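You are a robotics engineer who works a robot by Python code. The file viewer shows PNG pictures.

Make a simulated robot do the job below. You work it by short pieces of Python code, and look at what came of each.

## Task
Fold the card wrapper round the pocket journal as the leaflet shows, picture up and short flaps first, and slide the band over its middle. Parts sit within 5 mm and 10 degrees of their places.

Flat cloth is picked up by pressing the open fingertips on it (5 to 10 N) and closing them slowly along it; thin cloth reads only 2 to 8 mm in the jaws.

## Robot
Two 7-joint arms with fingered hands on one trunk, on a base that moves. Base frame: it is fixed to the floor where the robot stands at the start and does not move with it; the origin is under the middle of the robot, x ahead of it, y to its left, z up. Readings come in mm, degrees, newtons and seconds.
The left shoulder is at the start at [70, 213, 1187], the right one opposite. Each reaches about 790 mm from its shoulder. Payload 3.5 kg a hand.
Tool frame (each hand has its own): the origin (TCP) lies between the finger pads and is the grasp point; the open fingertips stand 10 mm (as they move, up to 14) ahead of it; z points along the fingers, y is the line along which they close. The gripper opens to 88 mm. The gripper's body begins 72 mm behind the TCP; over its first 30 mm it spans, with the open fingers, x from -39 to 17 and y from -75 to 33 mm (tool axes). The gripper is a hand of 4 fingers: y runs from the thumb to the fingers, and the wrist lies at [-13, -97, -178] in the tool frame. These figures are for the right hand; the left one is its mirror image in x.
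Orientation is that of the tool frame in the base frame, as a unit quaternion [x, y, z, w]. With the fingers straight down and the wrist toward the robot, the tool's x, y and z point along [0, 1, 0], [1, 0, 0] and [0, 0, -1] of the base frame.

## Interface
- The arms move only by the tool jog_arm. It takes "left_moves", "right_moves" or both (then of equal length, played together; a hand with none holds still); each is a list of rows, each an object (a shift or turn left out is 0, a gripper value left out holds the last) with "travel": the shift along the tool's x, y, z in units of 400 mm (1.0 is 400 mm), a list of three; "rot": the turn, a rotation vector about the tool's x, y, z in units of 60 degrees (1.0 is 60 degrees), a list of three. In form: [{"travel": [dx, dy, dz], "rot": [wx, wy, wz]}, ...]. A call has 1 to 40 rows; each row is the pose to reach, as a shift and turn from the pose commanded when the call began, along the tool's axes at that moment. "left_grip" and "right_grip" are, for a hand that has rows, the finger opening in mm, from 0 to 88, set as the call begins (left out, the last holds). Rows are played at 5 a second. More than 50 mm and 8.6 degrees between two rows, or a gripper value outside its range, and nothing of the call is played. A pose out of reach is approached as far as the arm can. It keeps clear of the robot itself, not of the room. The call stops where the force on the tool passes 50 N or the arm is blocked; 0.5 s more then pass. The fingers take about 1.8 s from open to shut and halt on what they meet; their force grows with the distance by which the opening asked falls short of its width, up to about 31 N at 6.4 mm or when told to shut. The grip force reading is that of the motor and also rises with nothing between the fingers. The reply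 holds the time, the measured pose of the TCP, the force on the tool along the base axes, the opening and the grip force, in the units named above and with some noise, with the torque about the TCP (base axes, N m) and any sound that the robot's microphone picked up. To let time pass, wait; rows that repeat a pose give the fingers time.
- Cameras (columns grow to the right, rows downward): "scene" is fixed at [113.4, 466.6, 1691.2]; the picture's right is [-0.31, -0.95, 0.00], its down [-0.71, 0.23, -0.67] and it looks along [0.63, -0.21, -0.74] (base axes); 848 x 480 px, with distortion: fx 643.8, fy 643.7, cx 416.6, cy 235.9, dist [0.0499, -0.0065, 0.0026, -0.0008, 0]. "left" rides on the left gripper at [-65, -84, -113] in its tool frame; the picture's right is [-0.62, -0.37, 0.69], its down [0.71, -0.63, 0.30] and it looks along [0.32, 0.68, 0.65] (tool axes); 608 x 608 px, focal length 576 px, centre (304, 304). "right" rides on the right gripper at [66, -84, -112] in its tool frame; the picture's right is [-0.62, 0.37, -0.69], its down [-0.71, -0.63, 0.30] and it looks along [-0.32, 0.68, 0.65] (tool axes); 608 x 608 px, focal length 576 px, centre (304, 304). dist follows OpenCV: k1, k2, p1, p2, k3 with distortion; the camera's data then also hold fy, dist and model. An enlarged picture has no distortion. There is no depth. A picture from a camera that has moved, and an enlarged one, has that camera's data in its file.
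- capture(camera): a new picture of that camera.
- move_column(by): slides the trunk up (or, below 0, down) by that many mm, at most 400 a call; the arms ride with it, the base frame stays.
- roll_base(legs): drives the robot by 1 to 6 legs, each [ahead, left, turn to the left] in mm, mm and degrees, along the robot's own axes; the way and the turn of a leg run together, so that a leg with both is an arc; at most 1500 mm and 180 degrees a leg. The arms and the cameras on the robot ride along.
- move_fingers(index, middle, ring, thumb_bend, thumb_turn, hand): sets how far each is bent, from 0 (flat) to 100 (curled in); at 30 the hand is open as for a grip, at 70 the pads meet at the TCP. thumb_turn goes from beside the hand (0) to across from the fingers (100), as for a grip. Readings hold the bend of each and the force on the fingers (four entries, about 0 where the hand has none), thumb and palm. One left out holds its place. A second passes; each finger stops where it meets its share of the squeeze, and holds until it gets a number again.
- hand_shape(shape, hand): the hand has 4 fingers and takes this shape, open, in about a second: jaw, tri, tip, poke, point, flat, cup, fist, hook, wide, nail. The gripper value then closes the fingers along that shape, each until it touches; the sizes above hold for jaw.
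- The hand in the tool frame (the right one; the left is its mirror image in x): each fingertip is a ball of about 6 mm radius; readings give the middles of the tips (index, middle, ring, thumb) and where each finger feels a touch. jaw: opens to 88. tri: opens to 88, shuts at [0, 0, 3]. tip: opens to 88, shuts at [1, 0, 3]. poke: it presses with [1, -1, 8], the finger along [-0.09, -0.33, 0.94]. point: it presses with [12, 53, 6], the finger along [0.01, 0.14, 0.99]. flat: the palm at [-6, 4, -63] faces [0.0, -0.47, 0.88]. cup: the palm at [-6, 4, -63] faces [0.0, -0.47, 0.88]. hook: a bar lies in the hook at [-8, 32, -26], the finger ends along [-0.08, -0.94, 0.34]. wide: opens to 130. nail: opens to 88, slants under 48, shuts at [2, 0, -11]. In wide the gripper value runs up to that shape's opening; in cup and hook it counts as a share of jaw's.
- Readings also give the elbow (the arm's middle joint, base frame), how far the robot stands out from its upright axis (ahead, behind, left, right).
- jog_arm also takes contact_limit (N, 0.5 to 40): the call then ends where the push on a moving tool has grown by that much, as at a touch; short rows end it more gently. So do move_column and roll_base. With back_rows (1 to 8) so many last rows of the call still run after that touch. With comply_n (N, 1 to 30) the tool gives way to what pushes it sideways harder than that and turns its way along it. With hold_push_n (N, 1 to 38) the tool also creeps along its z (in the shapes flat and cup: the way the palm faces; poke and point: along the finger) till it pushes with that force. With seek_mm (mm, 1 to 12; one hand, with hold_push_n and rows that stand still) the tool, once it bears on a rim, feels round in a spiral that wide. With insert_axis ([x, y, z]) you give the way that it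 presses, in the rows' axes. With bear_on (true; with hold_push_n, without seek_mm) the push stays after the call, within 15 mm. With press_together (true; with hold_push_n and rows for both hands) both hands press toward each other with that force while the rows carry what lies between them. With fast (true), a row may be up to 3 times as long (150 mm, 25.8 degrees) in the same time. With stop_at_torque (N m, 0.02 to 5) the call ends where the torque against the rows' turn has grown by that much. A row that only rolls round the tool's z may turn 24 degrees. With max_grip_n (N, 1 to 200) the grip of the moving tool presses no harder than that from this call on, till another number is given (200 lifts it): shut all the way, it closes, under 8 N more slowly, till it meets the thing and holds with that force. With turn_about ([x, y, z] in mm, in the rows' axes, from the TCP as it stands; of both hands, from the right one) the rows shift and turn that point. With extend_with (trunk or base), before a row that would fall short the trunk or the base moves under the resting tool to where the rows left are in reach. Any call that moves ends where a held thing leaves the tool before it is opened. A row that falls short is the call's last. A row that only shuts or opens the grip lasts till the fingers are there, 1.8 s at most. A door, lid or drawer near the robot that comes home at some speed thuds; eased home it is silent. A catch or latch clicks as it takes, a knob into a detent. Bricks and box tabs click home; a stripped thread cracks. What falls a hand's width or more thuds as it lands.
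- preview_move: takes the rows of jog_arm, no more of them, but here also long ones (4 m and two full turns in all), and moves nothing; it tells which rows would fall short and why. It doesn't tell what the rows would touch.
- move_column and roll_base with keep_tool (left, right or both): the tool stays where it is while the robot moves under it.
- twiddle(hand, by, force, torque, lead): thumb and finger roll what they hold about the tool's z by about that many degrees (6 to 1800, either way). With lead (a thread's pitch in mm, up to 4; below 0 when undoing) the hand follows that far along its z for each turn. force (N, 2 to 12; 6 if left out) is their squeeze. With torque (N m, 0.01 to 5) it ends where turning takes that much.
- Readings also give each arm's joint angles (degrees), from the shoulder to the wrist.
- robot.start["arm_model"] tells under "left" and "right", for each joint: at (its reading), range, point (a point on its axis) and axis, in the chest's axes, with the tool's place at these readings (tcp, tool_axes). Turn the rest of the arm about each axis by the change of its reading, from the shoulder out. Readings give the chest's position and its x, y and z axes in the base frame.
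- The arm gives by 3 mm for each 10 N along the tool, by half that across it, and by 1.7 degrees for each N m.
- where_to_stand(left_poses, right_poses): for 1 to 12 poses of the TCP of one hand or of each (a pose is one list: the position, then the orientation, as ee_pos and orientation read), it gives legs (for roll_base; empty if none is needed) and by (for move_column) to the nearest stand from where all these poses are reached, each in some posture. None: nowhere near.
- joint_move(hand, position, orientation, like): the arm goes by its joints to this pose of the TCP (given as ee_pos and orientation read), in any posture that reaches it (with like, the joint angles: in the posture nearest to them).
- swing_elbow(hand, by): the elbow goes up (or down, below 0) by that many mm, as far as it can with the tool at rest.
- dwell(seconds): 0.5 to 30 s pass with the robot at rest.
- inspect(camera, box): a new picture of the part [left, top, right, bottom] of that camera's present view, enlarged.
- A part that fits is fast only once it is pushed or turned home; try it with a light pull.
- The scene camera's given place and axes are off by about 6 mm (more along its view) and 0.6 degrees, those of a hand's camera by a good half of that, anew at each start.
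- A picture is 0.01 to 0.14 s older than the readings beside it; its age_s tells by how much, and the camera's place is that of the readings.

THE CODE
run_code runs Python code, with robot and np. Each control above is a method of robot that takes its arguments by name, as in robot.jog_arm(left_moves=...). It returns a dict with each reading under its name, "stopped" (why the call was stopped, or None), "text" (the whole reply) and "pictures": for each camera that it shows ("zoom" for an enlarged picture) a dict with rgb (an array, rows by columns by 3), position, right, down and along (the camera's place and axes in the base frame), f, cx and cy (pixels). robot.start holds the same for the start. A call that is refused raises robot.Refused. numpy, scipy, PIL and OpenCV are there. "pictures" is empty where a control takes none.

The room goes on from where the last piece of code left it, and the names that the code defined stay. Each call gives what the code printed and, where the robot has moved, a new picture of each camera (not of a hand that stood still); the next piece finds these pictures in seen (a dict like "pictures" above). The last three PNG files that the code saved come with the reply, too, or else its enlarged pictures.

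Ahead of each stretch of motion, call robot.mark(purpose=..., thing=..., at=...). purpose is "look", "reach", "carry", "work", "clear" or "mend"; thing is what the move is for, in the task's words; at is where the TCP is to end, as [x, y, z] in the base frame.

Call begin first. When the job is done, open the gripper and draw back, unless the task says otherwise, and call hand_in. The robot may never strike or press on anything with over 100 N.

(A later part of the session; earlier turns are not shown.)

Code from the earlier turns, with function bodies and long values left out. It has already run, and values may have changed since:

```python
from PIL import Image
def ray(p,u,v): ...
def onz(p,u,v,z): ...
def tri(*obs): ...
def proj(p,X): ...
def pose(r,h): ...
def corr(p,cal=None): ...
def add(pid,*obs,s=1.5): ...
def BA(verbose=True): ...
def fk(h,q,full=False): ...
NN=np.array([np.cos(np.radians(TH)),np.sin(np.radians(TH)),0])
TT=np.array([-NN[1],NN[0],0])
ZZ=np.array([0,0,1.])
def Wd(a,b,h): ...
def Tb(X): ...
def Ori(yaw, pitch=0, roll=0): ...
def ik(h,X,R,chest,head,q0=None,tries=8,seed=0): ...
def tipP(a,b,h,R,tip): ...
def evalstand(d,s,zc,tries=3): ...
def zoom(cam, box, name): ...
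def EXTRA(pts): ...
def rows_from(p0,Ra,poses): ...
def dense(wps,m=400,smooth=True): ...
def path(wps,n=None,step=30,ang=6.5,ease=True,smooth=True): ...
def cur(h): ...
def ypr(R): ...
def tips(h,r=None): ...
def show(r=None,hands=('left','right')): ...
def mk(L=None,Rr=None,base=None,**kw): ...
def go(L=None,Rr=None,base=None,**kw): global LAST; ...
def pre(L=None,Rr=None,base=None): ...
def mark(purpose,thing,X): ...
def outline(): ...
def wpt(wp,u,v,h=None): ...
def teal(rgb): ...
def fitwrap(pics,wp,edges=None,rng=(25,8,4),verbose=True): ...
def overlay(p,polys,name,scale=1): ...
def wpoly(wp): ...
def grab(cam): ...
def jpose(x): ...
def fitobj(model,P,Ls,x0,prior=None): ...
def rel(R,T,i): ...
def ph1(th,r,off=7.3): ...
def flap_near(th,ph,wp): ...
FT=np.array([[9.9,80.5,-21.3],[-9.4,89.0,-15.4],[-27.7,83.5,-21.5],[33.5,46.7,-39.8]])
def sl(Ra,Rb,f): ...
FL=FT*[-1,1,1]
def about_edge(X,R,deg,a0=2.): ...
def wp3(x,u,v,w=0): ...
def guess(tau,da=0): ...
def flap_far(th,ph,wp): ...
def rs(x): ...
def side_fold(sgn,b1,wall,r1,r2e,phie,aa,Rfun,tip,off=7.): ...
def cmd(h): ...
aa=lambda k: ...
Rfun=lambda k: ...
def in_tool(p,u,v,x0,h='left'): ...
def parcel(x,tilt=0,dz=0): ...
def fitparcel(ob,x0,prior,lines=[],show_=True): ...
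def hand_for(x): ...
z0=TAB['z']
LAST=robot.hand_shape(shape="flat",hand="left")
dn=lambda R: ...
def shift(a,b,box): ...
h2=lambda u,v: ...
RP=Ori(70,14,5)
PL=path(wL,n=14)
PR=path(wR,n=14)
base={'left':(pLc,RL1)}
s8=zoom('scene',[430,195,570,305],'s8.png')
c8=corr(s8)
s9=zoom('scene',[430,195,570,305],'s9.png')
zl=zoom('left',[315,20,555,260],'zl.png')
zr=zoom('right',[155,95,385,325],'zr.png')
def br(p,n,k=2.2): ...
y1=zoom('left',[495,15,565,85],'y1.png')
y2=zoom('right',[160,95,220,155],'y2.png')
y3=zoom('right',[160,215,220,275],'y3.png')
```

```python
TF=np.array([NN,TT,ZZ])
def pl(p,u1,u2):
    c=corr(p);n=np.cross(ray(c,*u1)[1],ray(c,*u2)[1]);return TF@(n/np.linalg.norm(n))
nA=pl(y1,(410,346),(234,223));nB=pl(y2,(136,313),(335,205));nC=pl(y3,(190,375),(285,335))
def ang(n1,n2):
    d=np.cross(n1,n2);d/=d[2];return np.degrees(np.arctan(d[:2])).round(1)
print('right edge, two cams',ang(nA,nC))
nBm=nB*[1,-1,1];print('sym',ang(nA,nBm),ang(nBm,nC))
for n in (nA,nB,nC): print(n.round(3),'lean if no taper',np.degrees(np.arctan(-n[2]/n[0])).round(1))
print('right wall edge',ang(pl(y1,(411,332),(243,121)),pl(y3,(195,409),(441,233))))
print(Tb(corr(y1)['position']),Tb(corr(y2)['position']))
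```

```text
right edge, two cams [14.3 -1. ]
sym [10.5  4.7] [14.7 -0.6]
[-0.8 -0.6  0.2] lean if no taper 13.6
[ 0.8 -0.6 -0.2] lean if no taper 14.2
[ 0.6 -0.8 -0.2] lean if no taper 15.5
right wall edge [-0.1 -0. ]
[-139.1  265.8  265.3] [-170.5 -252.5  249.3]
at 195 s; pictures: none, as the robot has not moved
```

```python
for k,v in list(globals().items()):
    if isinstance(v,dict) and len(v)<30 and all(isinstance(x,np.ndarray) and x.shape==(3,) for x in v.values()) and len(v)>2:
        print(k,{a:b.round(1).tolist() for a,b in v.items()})
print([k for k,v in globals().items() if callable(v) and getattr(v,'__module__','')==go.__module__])
y4=zoom('left',[320,195,380,255],'y4.png');br(y4,'y4.png',1.8)
y5=zoom('left',[490,150,550,210],'y5.png');br(y5,'y5.png',2.2)
y6=zoom('scene',[445,195,525,250],'y6.png');br(y6,'y6.png',1.3)
```

```text
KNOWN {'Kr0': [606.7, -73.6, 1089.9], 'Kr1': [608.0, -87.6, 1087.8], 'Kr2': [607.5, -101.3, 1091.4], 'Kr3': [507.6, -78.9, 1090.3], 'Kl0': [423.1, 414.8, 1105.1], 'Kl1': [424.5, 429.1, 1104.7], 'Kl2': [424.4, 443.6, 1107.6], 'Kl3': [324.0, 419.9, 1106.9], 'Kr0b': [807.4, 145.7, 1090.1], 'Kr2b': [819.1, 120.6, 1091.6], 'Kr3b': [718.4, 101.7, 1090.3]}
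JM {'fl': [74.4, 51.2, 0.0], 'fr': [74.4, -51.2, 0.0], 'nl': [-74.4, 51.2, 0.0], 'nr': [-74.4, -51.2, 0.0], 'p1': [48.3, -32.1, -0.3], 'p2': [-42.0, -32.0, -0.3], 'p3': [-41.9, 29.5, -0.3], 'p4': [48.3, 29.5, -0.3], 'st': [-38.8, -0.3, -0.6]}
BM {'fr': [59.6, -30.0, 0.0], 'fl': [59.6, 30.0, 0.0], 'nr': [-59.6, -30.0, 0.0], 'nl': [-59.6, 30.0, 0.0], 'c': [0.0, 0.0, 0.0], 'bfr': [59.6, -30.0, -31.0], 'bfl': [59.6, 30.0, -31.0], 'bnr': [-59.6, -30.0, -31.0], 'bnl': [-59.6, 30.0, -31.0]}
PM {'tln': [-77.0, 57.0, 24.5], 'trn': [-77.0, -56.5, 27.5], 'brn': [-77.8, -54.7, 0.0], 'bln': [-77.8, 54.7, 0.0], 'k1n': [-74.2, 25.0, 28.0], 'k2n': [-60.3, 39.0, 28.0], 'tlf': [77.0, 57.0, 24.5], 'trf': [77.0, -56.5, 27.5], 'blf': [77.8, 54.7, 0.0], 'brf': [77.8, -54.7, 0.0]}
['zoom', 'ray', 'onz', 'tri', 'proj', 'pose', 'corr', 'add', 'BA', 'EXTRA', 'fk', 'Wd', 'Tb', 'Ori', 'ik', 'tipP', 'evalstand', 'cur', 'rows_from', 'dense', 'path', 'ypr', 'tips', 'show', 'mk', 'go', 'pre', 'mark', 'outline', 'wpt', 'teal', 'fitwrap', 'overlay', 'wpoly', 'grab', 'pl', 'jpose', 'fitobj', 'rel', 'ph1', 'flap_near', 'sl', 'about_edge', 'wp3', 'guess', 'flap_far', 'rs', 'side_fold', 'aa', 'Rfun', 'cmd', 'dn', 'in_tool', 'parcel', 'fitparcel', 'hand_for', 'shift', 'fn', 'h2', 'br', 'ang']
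at 195 s; pictures: y4.png, y5.png, y6.png
```

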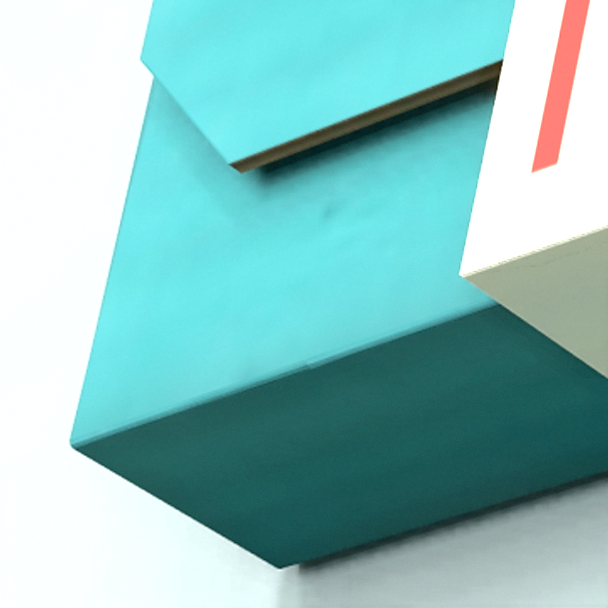

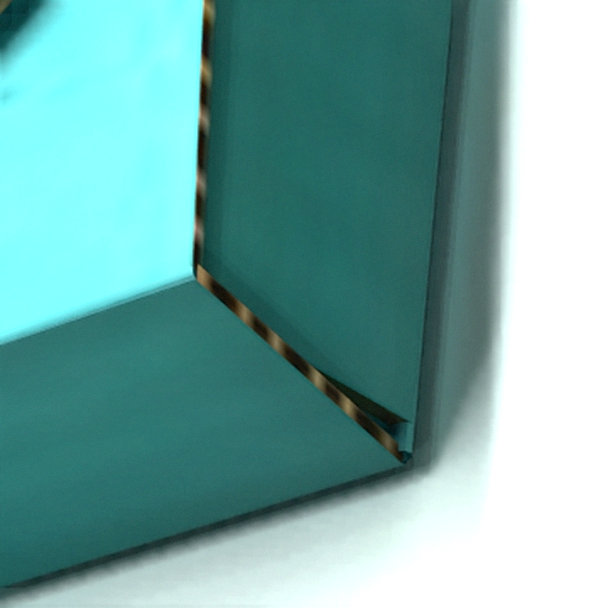

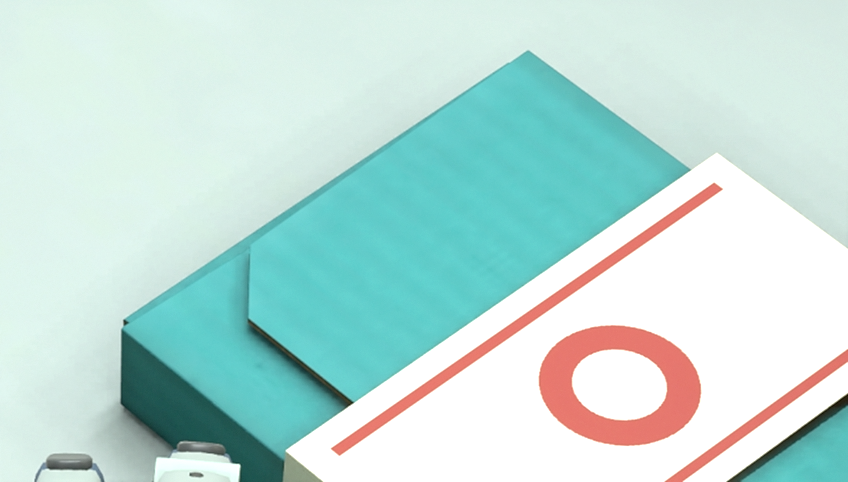

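```python
# triangulate flap corners and band corners from the two hand cameras and the scene camera
def tr3(obs):
    A=np.zeros((3,3));b=np.zeros(3)
    for p,u,v in obs:
        o,d=ray(corr(p),u,v);d=d/np.linalg.norm(d);M=np.eye(3)-np.outer(d,d);A+=M;b+=M@o
    return Tb(np.linalg.solve(A,b)).round(1)
print('k1n',tr3([(zl,484,282),(zr,127,116),(s9,555,345)]))
print('k2n',tr3([(zl,425,350),(zr,166,98),(s9,500,341)]))
print('trn',tr3([(zl,526,22),(zr,130,379),(s9,705,243)]))
print('tln',tr3([(zl,493,399),(zr,101,28),(s9,499,402)]))
print('band nl',tr3([(zl,305,451),(zr,246,92),(s9,404,318)]))
print('band nr',tr3([(zl,362,87),(zr,287,446),(s9,620,161)]))
pR,RR1=cur('right');RINGc=np.array(LAST['right_fingertips'][2]);print(RINGc)
RINGc=np.array([-27.9,82.8,-20.6])
S0=tipP(-37,-2.5,28.3,RP,RINGc)
PR=path([(pR,RR1),(tipP(-35,-45,62,RP,RINGc),sl(RR1,RP,.85)),(S0,RP)],step=32)
TAP=[(S0+NN*d,RP) for d in (45,94,100,100,85,65)]
print(len(PR),robot.preview_move(**mk(None,PR+TAP))['text'])
```

```text
k1n [25.2 24.9 29.7]
k2n [39.1 39.  30.2]
trn [ 21.7 -55.4  28.7]
tln [22.4 56.6 25.6]
band nl [69.  58.5 31.9]
band nr [ 67.9 -59.1  32.9]
[-28.3  81.8 -19.7]
10 every row is in reach
right fingertips at the last pose, as now bent (base frame): [[650.0, 73.0, 888.0], [668.0, 83.0, 884.0], [688.0, 76.0, 885.0], [629.0, 35.0, 901.0]]
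at 195 s; pictures: scene
```

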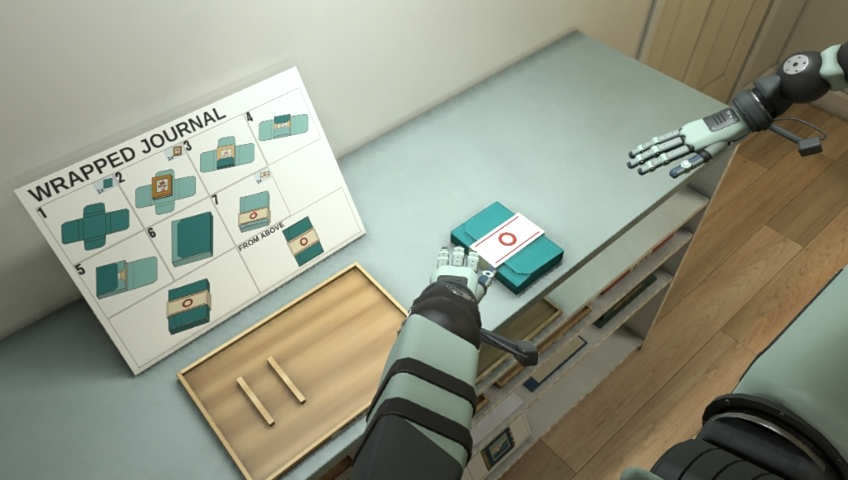

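```python
mark('mend','card wrapper (stand its near end wall up)',S0)
go(None,PR)
t1=zoom('left',[400,0,608,240],'t1.png')
```

```text
t 197.1 stopped: None
right tcp [-90.1 -61.  -12. ] ypr [70.2 13.8  4.8] F(a,b,z) [-0.2 -0.2 -0.4] w 0.0 grip 0.1 flat ff [0.0, 0.1, 0.1, 0.1, 0.1, 0.1]
   tips [[-71.2, 10.9, 27.2], [-49.9, 13.2, 24.0], [-35.3, -1.4, 24.2], [-105.3, -15.3, 41.8]] 
   q [116.6, 38.1, -1.5, 124.6, -33.4, -4.3, -104.1] elbow [-151.2 -309.9  397.4]
  | right joints allow a turn about the tool's z of: [60.0, -120.0]
at 197 s; pictures: scene, right, t1.png
```

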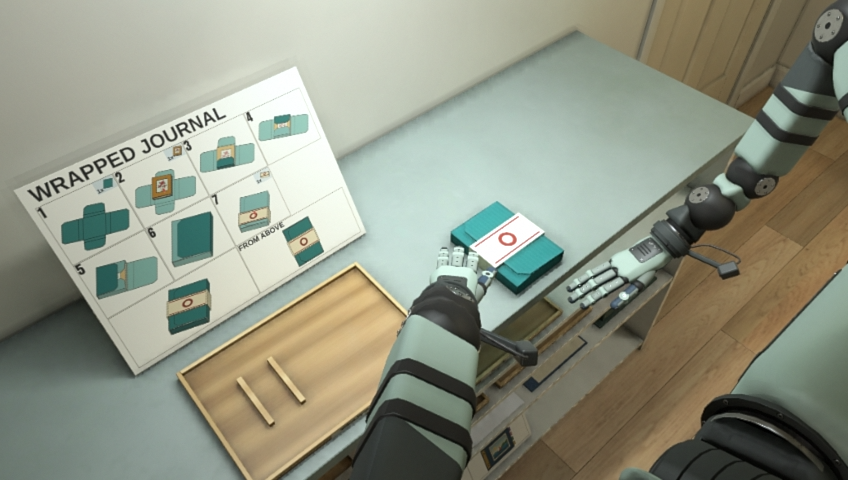

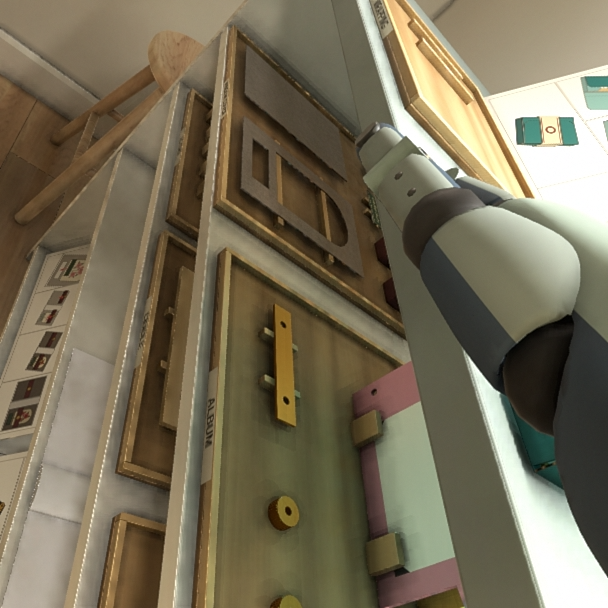

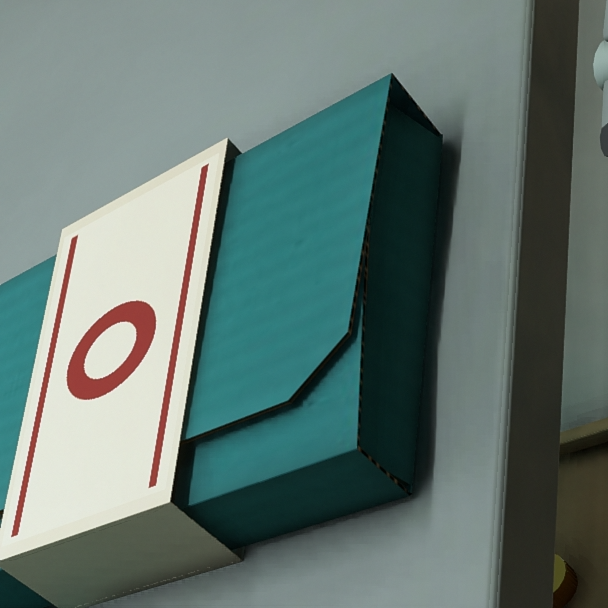

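```python
pR,RR1=cur('right')
S1=pR+ZZ*4.2-TT*1
TAP=[(S1+NN*d,RR1) for d in (44,92,98,98,86,70)]
mark('mend','card wrapper (tap the journal back so the near wall stands up)',TAP[2][0])
go(None,TAP)
sA=zoom('scene',[400,165,560,295],'sA.png')
gA=grab('left');Image.fromarray(gA['rgb']).resize((1216,1216),Image.LANCZOS).save('gl.png')
```

```text
t 198.6 stopped: None
right tcp [-20.  -65.1  -6.3] ypr [70.2 14.   4.6] F(a,b,z) [0.4 0.  0.8] w 0.0 grip 0.0 flat ff [0.0, 0.1, 0.0, 0.0, 0.1, 0.0]
   tips [[-1.2, 6.7, 33.0], [20.2, 9.1, 29.9], [33.4, -4.6, 30.2], [-35.3, -19.5, 47.5]] 
   q [115.5, 34.4, 4.1, 110.9, -32.6, -11.8, -92.5] elbow [-136.9 -292.1  398.4]
  | right joints allow a turn about the tool's z of: [70.0, -130.0]
at 199 s; pictures: scene, right, sA.png, gl.png
```

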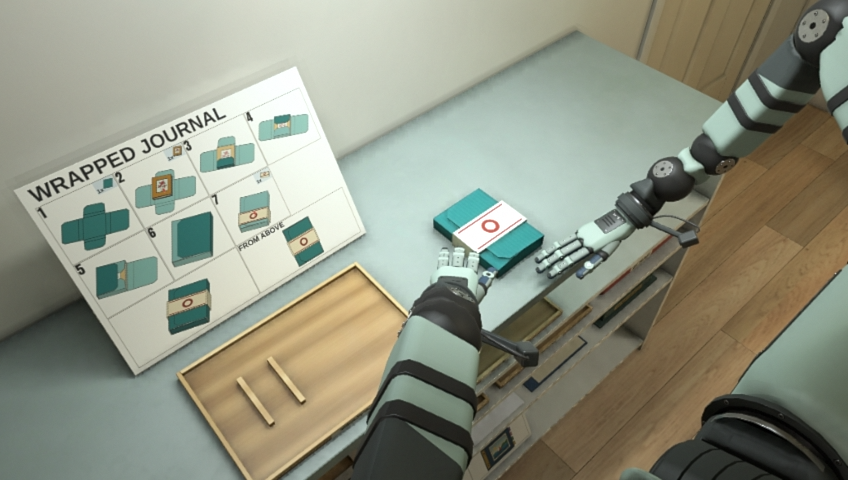

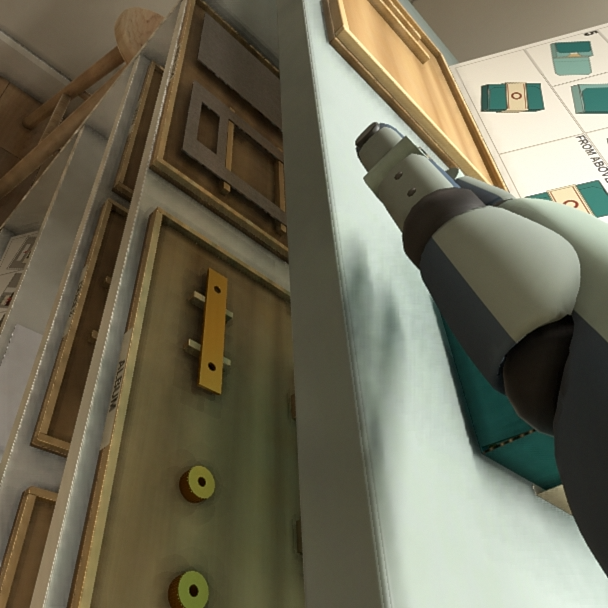

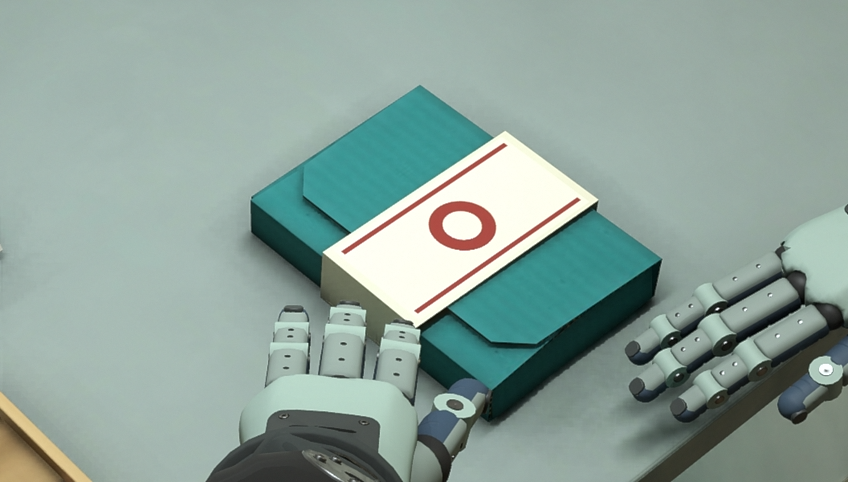

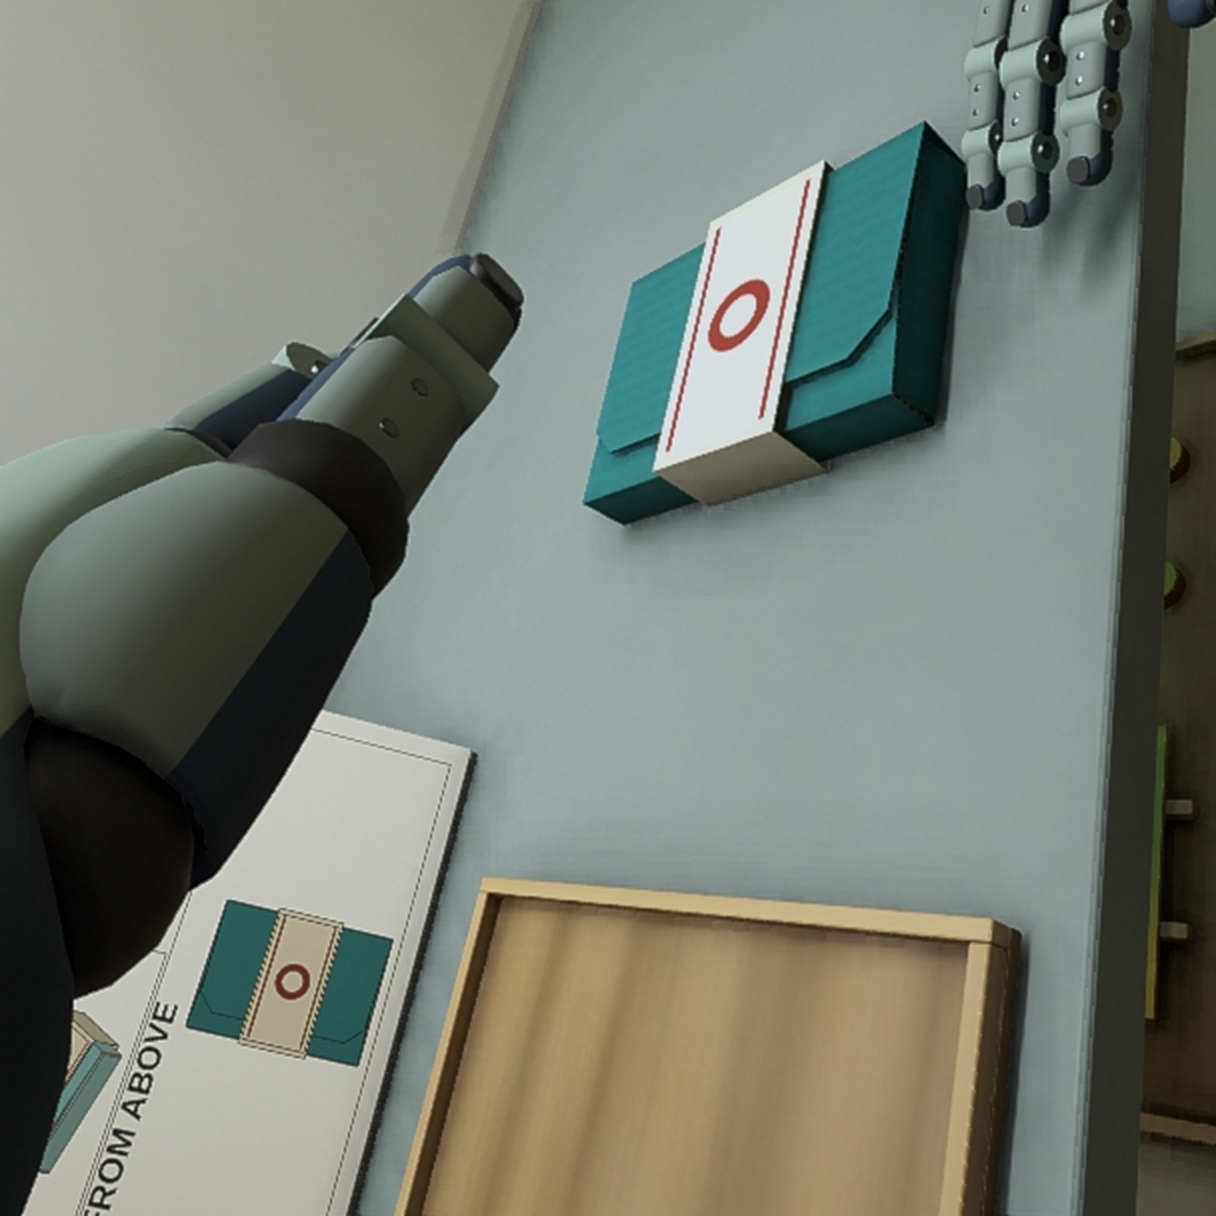

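```python
cA=corr(sA)
for nm,uv,hh in (('band far-left',(322,252),31.2),('band near-left',(417,328),31.2),('band far-right',(505,131),31.2),('band near-right',(599,200),31.2),('tlf',(251,200),25.2),('trf',(420,85),28.2),('trn',(662,259),28.2),('k1f',(304,165),30),('k2f',(303,197),30),('k1n',(537,344),30),('k2n',(490,340),30)):
    print(nm,Tb(onz(cA,*uv,z0+hh)).round(1))
y1=zoom('left',[440,50,500,110],'y1.png');br(y1,'y1.png')
y5=zoom('left',[425,170,485,230],'y5.png');br(y5,'y5.png')
y3=zoom('right',[460,390,560,490],'y3.png');br(y3,'y3.png')
```

```text
band far-left [169.8  57.9  31.2]
band near-left [108.8  57.4  31.2]
band far-right [169.1 -61.4  31.2]
band near-right [108.6 -61.3  31.2]
tlf [219.6  56.4  25.2]
trf [220.6 -55.6  28.2]
trn [ 66.2 -57.7  28.2]
k1f [216.7  25.4  30. ]
k2f [201.7  40.   30. ]
k1n [67.9 23.4 30. ]
k2n [83.2 37.3 30. ]
at 199 s; pictures: y1.png, y5.png, y3.png
```

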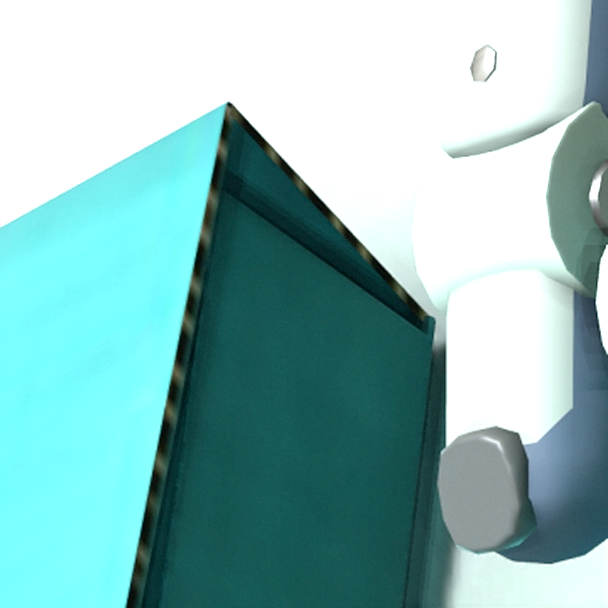

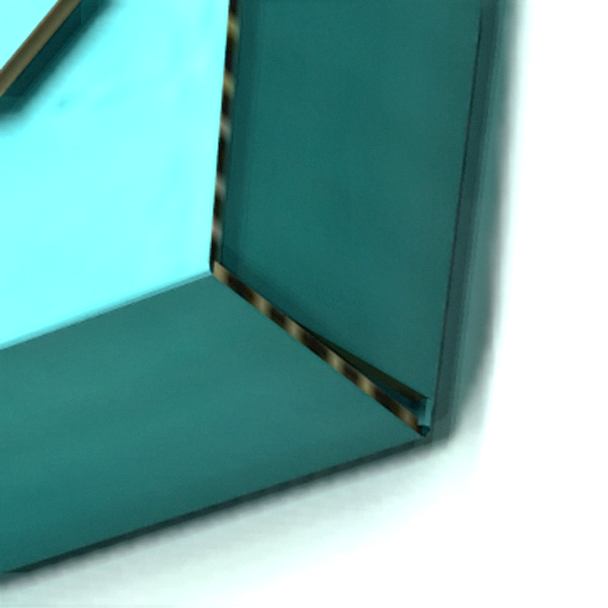

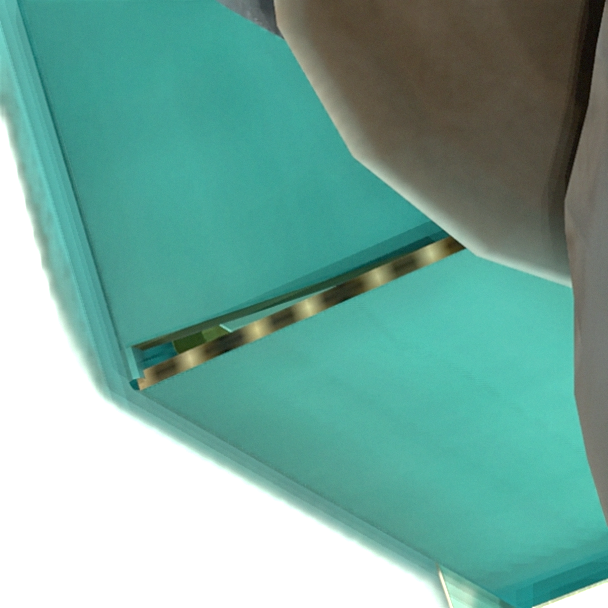

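```python
nA=pl(y1,(427,334),(223,191));nC=pl(y3,(132,345),(330,279));nD=pl(y5,(427,399),(310,334))
nW1=pl(y1,(427,322),(230,104));nW3=pl(y3,(140,381),(458,244))
print('right edge, two cams',ang(nA,nC),'right wall edge',ang(nW1,nW3))
for n in (nA,nC,nD): print('lean if no taper',np.degrees(np.arctan(-n[2]/n[0])).round(1))
```

```text
right edge, two cams [11.1  0.2] right wall edge [-0.4 -0.6]
lean if no taper 11.2
lean if no taper 10.8
lean if no taper 12.2
at 199 s; pictures: none, as the robot has not moved
```

```python
y7=zoom('right',[475,420,535,465],'y7.png');br(y7,'y7.png',3.0)
c7=corr(y7);print(Tb(c7['position']),y7['rgb'].shape)
c3=corr(y3)
for nm,uv,hh in (('base corner bottom',(135,388),.7),('end wall hinge top',(132,345),1.7),('journal bottom',(172,345),1.7),('journal bottom',(176,354),1.7)):
    print(nm,Tb(onz(c3,*uv,z0+hh)).round(1))
```

```text
[-111.9 -149.    86.2] (608, 608, 3)
base corner bottom [ 72.9 -49.8   0.7]
end wall hinge top [ 72.  -47.7   1.7]
journal bottom [ 77.5 -45.7   1.7]
journal bottom [ 77.7 -46.3   1.7]
at 199 s; pictures: y7.png
```

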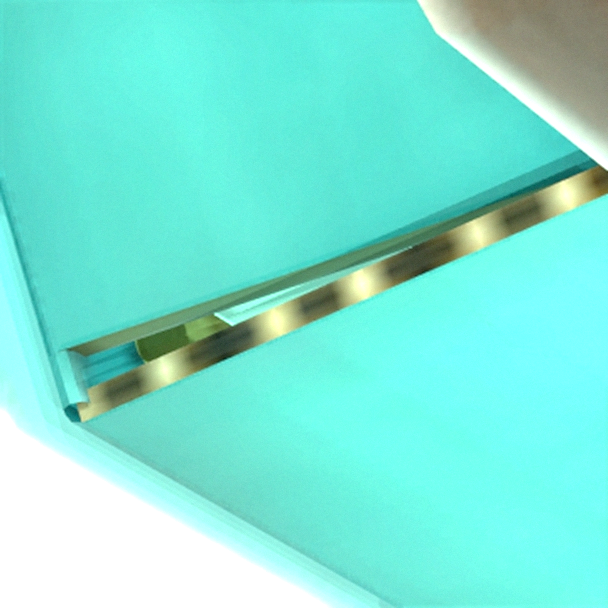

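```python
cs=corr(seen['scene']|{'cam':'scene'})
for uv in ((578,31),(338,160),(365,236),(135,375)): print(Tb(onz(cs,*uv,z0)).round(0))
pR,RR1=cur('right')
S2=pR-NN*16-ZZ*3.0
mark('mend','card wrapper (tap the journal back so the near wall stands up)',S2)
go(None,[((pR+S2)/2,RR1),(S2,RR1)])
pR,RR1=cur('right')
print(robot.preview_move(**mk(None,[(pR+NN*100,RR1)]))['text'])
```

```text
[ 473. -646.    0.]
[478.  74.   0.]
[285. 157.   0.]
[291. 575.   0.]
t 199.4 stopped: None
right tcp [-36.7 -64.4 -11.7] ypr [70.2 13.8  4.8] F(a,b,z) [0.9 0.1 0.3] w 0.0 grip 0.0 flat ff [0.0, 0.1, 0.0, 0.1, 0.1, 0.0]
   tips [[-17.8, 7.5, 27.5], [3.6, 9.8, 24.3], [16.7, -3.8, 24.6], [-51.8, -18.7, 42.1]] 
   q [115.7, 35.0, 2.7, 114.1, -32.9, -9.9, -95.0] elbow [-136.8 -296.3  398.4]
  | right joints allow a turn about the tool's z of: [70.0, -130.0]
every row is in reach
right fingertips at the last pose, as now bent (base frame): [[732.0, 107.0, 889.0], [750.0, 116.0, 885.0], [769.0, 110.0, 886.0], [711.0, 68.0, 902.0]]
at 199 s; pictures: scene, right
```

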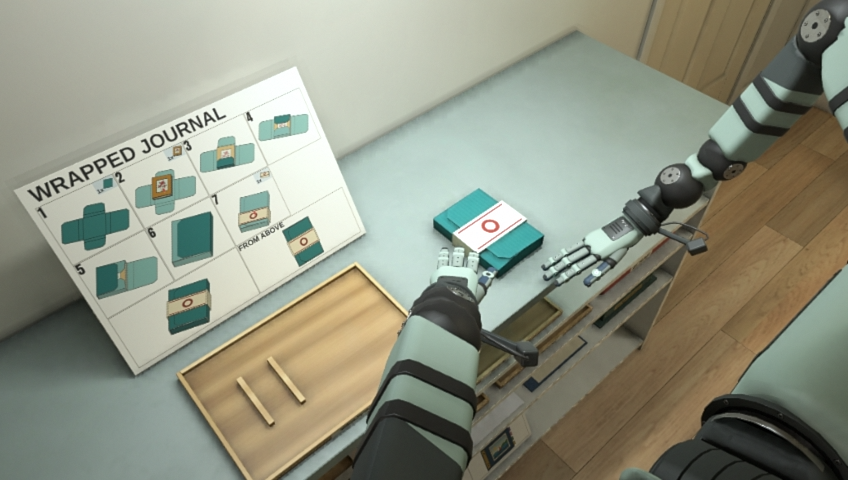

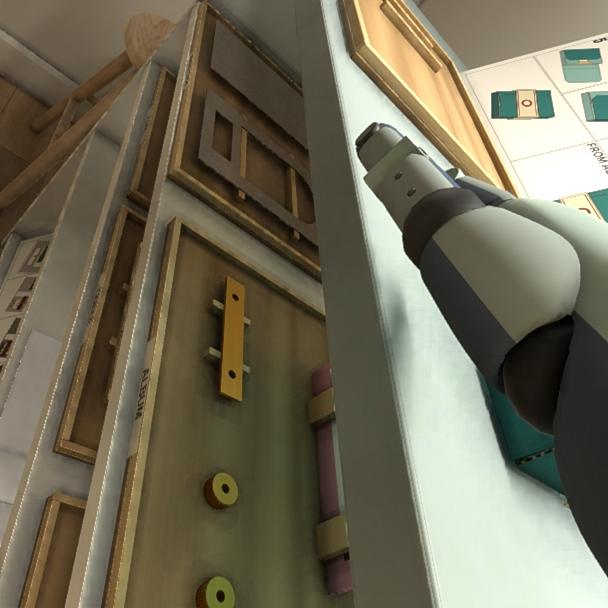

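```python
pR,RR1=cur('right')
E1=pR+NN*100+ZZ*3.2
TAP=[(E1,RR1),(E1,RR1),(E1-NN*22,RR1)]
mark('mend','card wrapper (tap the journal back so the near wall stands up)',E1)
go(None,TAP,fast=True)
sB=zoom('scene',[370,135,530,265],'sB.png')
gB_=grab('left');Image.fromarray(gB_['rgb']).resize((1216,1216),Image.LANCZOS).save('gl.png')
```

```text
t 200.5 stopped: None
right tcp [ 40.2 -67.   -3.3] ypr [70.2 14.   4.6] F(a,b,z) [-0.1  0.3  1. ] w 0.0 grip 0.0 flat ff [0.1, 0.0, 0.1, 0.0, 0.1, 0.0]
   tips [[59.1, 4.9, 36.0], [80.4, 7.2, 32.9], [93.6, -6.4, 33.2], [25.0, -21.3, 50.5]] 
   q [110.9, 32.5, 10.7, 96.6, -30.9, -19.4, -84.8] elbow [-124.1 -279.9  389.4]
  | right joints allow a turn about the tool's z of: [310.0, -150.0]
at 201 s; pictures: scene, right, sB.png, gl.png
```

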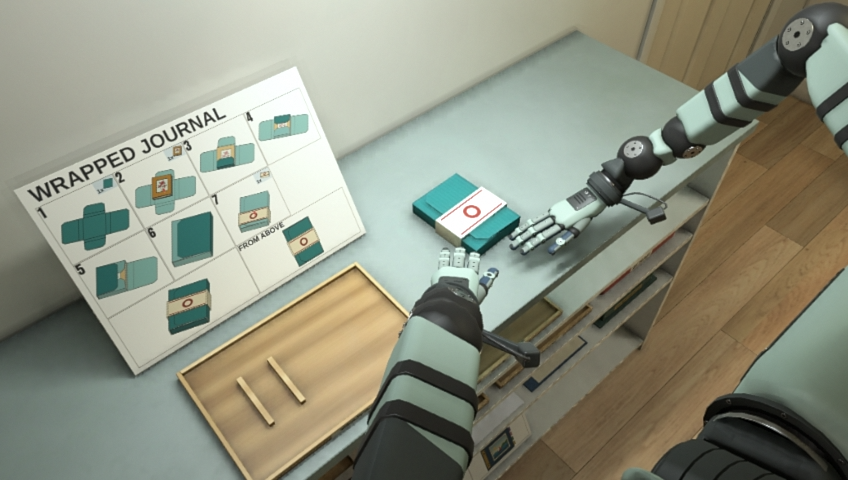

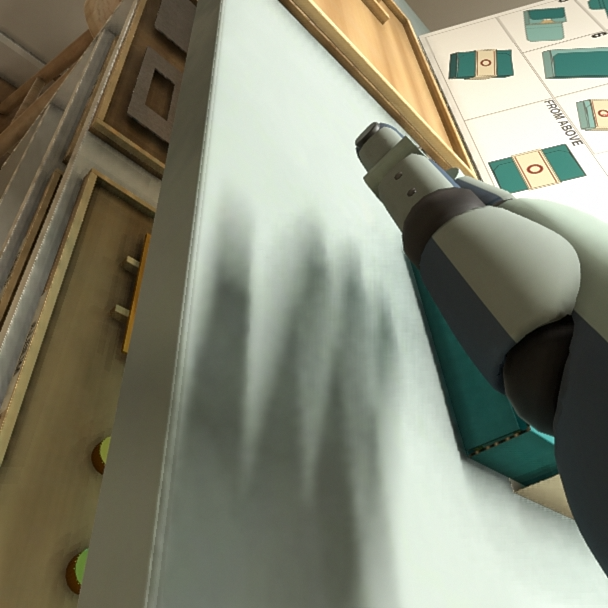

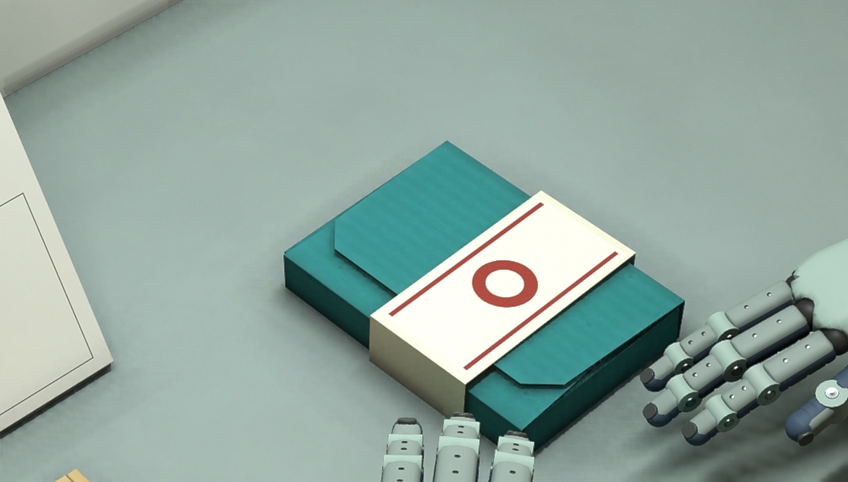

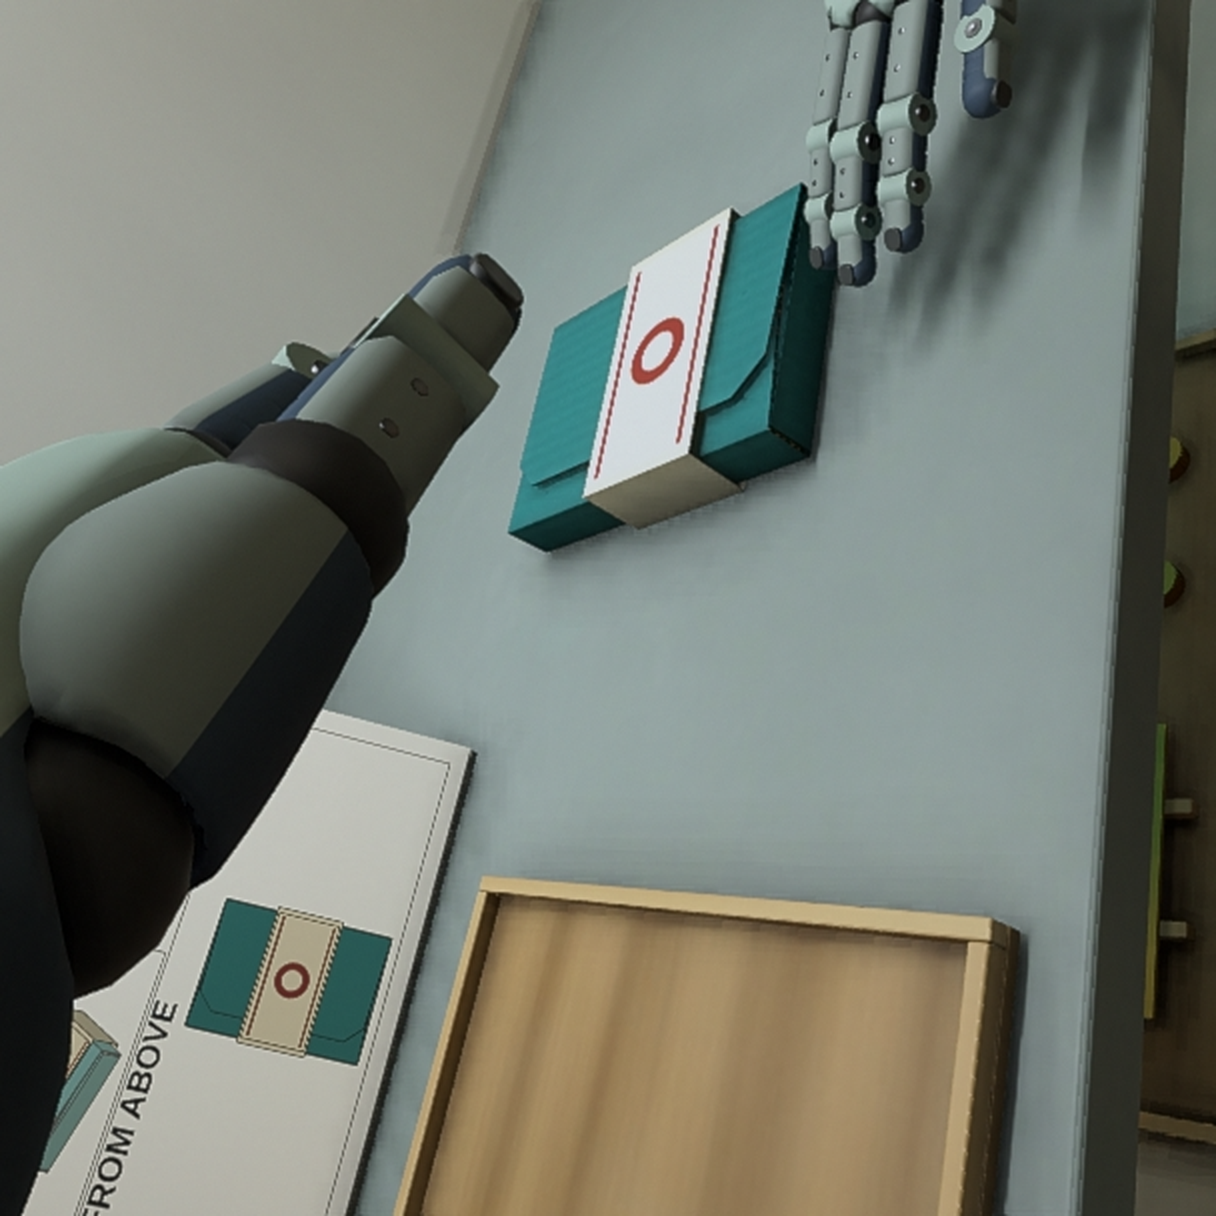

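```python
cB=corr(sB)
for nm,uv,hh in (('band far-left',(371,317),31.2),('band near-left',(466,384),31.2),('band far-right',(541,190),31.2),('band near-right',(635,256),31.2),('tlf',(285,256),25.2),('tln',(532,422),25.2),('trf',(447,141),28.2),('trn',(684,300),28.2),('k1f',(335,220),30),('k2f',(335,251),30),('k1n',(566,384),30),('k2n',(520,383),30)):
    print(nm,Tb(onz(cB,*uv,z0+hh)).round(1))
y5=zoom('left',[368,190,428,250],'y5.png');br(y5,'y5.png')
y3=zoom('right',[450,390,550,490],'y3.png');br(y3,'y3.png')
y6=zoom('scene',[470,210,540,260],'y6.png');br(y6,'y6.png',1.5)
```

```text
band far-left [209.9  59.7  31.2]
band near-left [150.6  55.4  31.2]
band far-right [218.3 -60.   31.2]
band near-right [156.6 -61.4  31.2]
tlf [271.   59.7  25.2]
tln [118.1  45.   25.2]
trf [276.5 -52.1  28.2]
trn [123.2 -59.9  28.2]
k1f [269.9  28.6  30. ]
k2f [254.1  42.7  30. ]
k1n [121.4  20.5  30. ]
k2n [135.6  35.8  30. ]
at 201 s; pictures: y5.png, y3.png, y6.png
```

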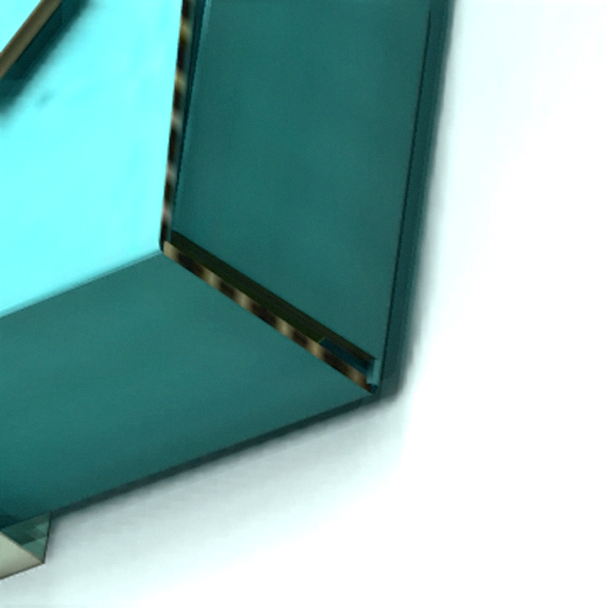

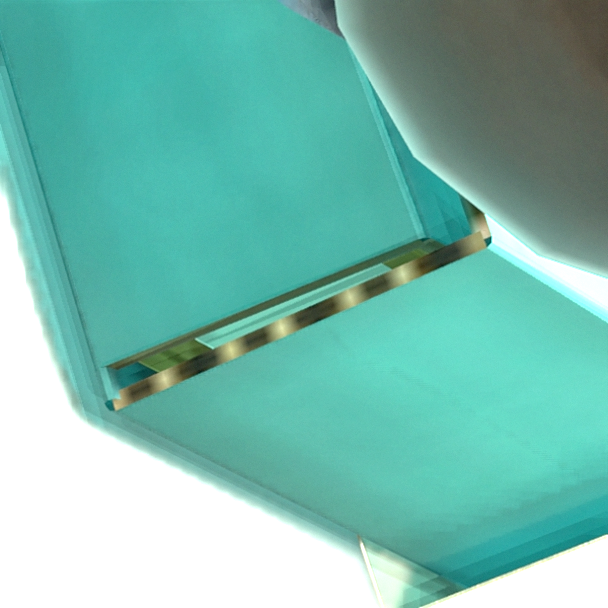

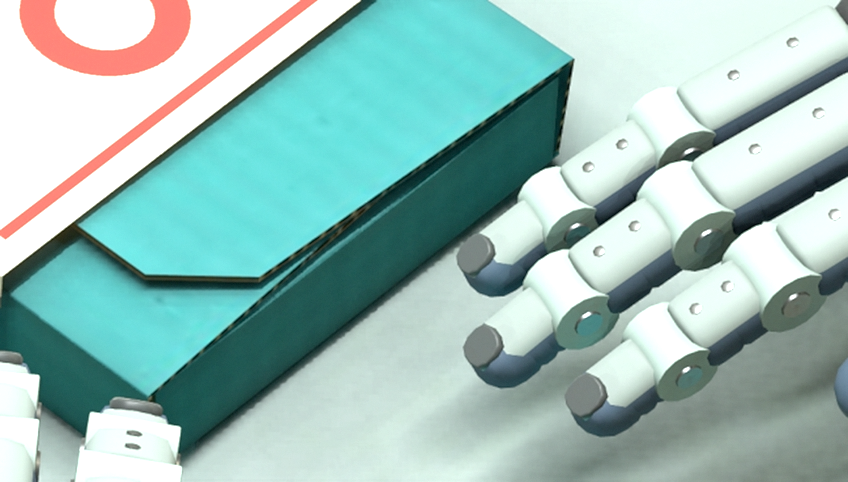

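```python
nC=pl(y3,(107,367),(421,238));nD=pl(y5,(375,360),(174,231))
print('end wall edge lean',ang(nC,nD*[1,1,1]))
ax=np.array([np.cos(np.radians(2.8)),np.sin(np.radians(2.8)),0]);AX=ax[0]*NN+ax[1]*TT
for n in (nC,nD): print('lean if no taper',np.degrees(np.arctan(-n[2]/(n@ax))).round(1))
c3=corr(y3)
for nm,uv,hh in (('end wall hinge top',(107,367),1.7),('journal bottom',(138,361),1.7),('journal bottom',(160,372),1.7)):
    print(nm,Tb(onz(c3,*uv,z0+hh)).round(1))
pL,RL1=cur('left');pR,RR1=cur('right')
MLc=np.array(LAST['left_fingertips'][1]);RINGc=np.array([-28.2,82.2,-19.8])
RLh=Ori(-70,12,0);RRh=Ori(72,13,9)
HL=tipP(188,10,43,RLh,MLc);HR=tipP(140.5,-8,41,RRh,RINGc)
print([Tb(HL+RLh@np.array(t)).round(0).tolist() for t in LAST['left_fingertips']])
print([Tb(HR+RRh@np.array(t)).round(1).tolist() for t in LAST['right_fingertips']])
PL=path([(pL,RL1),(tipP(165,35,85,RLh,MLc),sl(RL1,RLh,.85)),(HL,RLh)],n=12)
PR=[(pR,RR1)]*5+path([(pR,RR1),(tipP(103,-7,43,RRh,RINGc),sl(RR1,RRh,.4)),(tipP(130,-8,45,RRh,RINGc),RRh),(HR,RRh)],n=7)
print(robot.preview_move(**mk(PL+[(HL-ZZ*8,RLh)],PR+[(HR-ZZ*9,RRh)]))['text'])
```

```text
end wall edge lean [3.9 0.4]
lean if no taper 3.5
lean if no taper 4.1
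end wall hinge top [129.8 -49.4   1.7]
journal bottom [134.1 -47.5   1.7]
journal bottom [136.7 -47.4   1.7]
[[167.0, 11.0, 46.0], [188.0, 10.0, 43.0], [203.0, 22.0, 46.0], [132.0, 37.0, 56.0]]
[[104.4, 2.6, 46.6], [125.4, 5.7, 41.9], [139.0, -7.5, 41.1], [72.4, -24.8, 63.4]]
every row is in reach
left fingertips at the last pose, as now bent (base frame): [[809.0, 144.0, 898.0], [828.0, 151.0, 895.0], [837.0, 168.0, 898.0], [766.0, 154.0, 909.0]]
right fingertips at the last pose, as now bent (base frame): [[755.0, 114.0, 894.0], [772.0, 124.0, 888.0], [791.0, 118.0, 888.0], [736.0, 75.0, 909.0]]
at 201 s; pictures: scene
```

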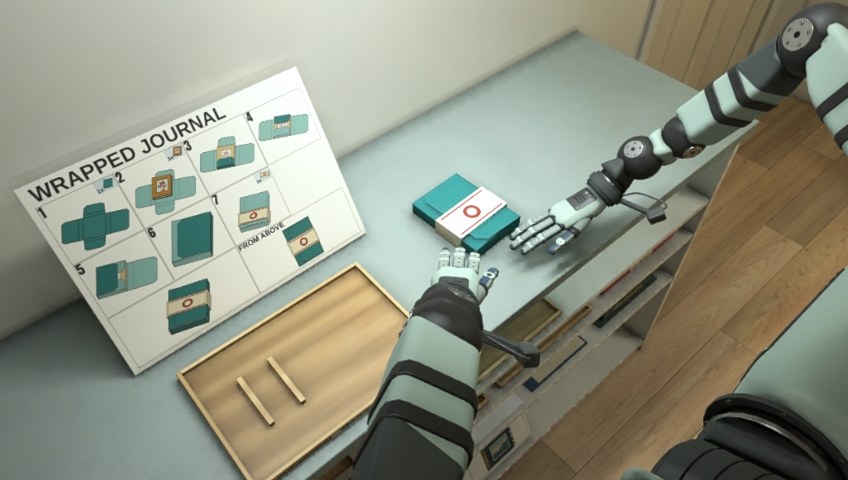

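```python
mark('mend','band (centre it again on the parcel)',HL)
go(PL,PR)
sC=zoom('scene',[390,150,540,270],'sC.png')
```

```text
t 203.3 stopped: None
left tcp [150.5  83.9  10. ] ypr [-70.1  11.9   0.1] F(a,b,z) [ 0.9  0.6 -0.6] w 80.7 grip 0.1 flat ff [0.1, 0.0, 0.0, 0.1, 0.1, 0.1]
   tips [[166.6, 10.3, 47.5], [187.2, 9.1, 44.4], [201.9, 20.9, 47.6], [131.7, 35.7, 57.9]] 
   q [97.8, 14.6, 40.5, 70.3, -6.7, -20.5, -78.8] elbow [-77.5 352.8 338.5]
right tcp [ 83.1 -66.3   3. ] ypr [71.9 13.   9.3] F(a,b,z) [ 0.   0.  -0.6] w 0.0 grip 0.1 flat ff [0.0, 0.0, 0.0, 0.1, 0.0, 0.0]
   tips [[102.8, 5.7, 41.5], [123.7, 8.8, 36.6], [137.3, -4.4, 35.8], [70.9, -21.7, 58.4]] 
   q [105.5, 29.7, 16.5, 80.4, -30.9, -32.5, -74.8] elbow [-109.2 -265.6  362.6]
  | left joints allow a turn about the tool's z of: [40.0, -130.0]
  | right joints allow a turn about the tool's z of: [330.0, -160.0]
at 203 s; pictures: scene, right, left, sC.png
```

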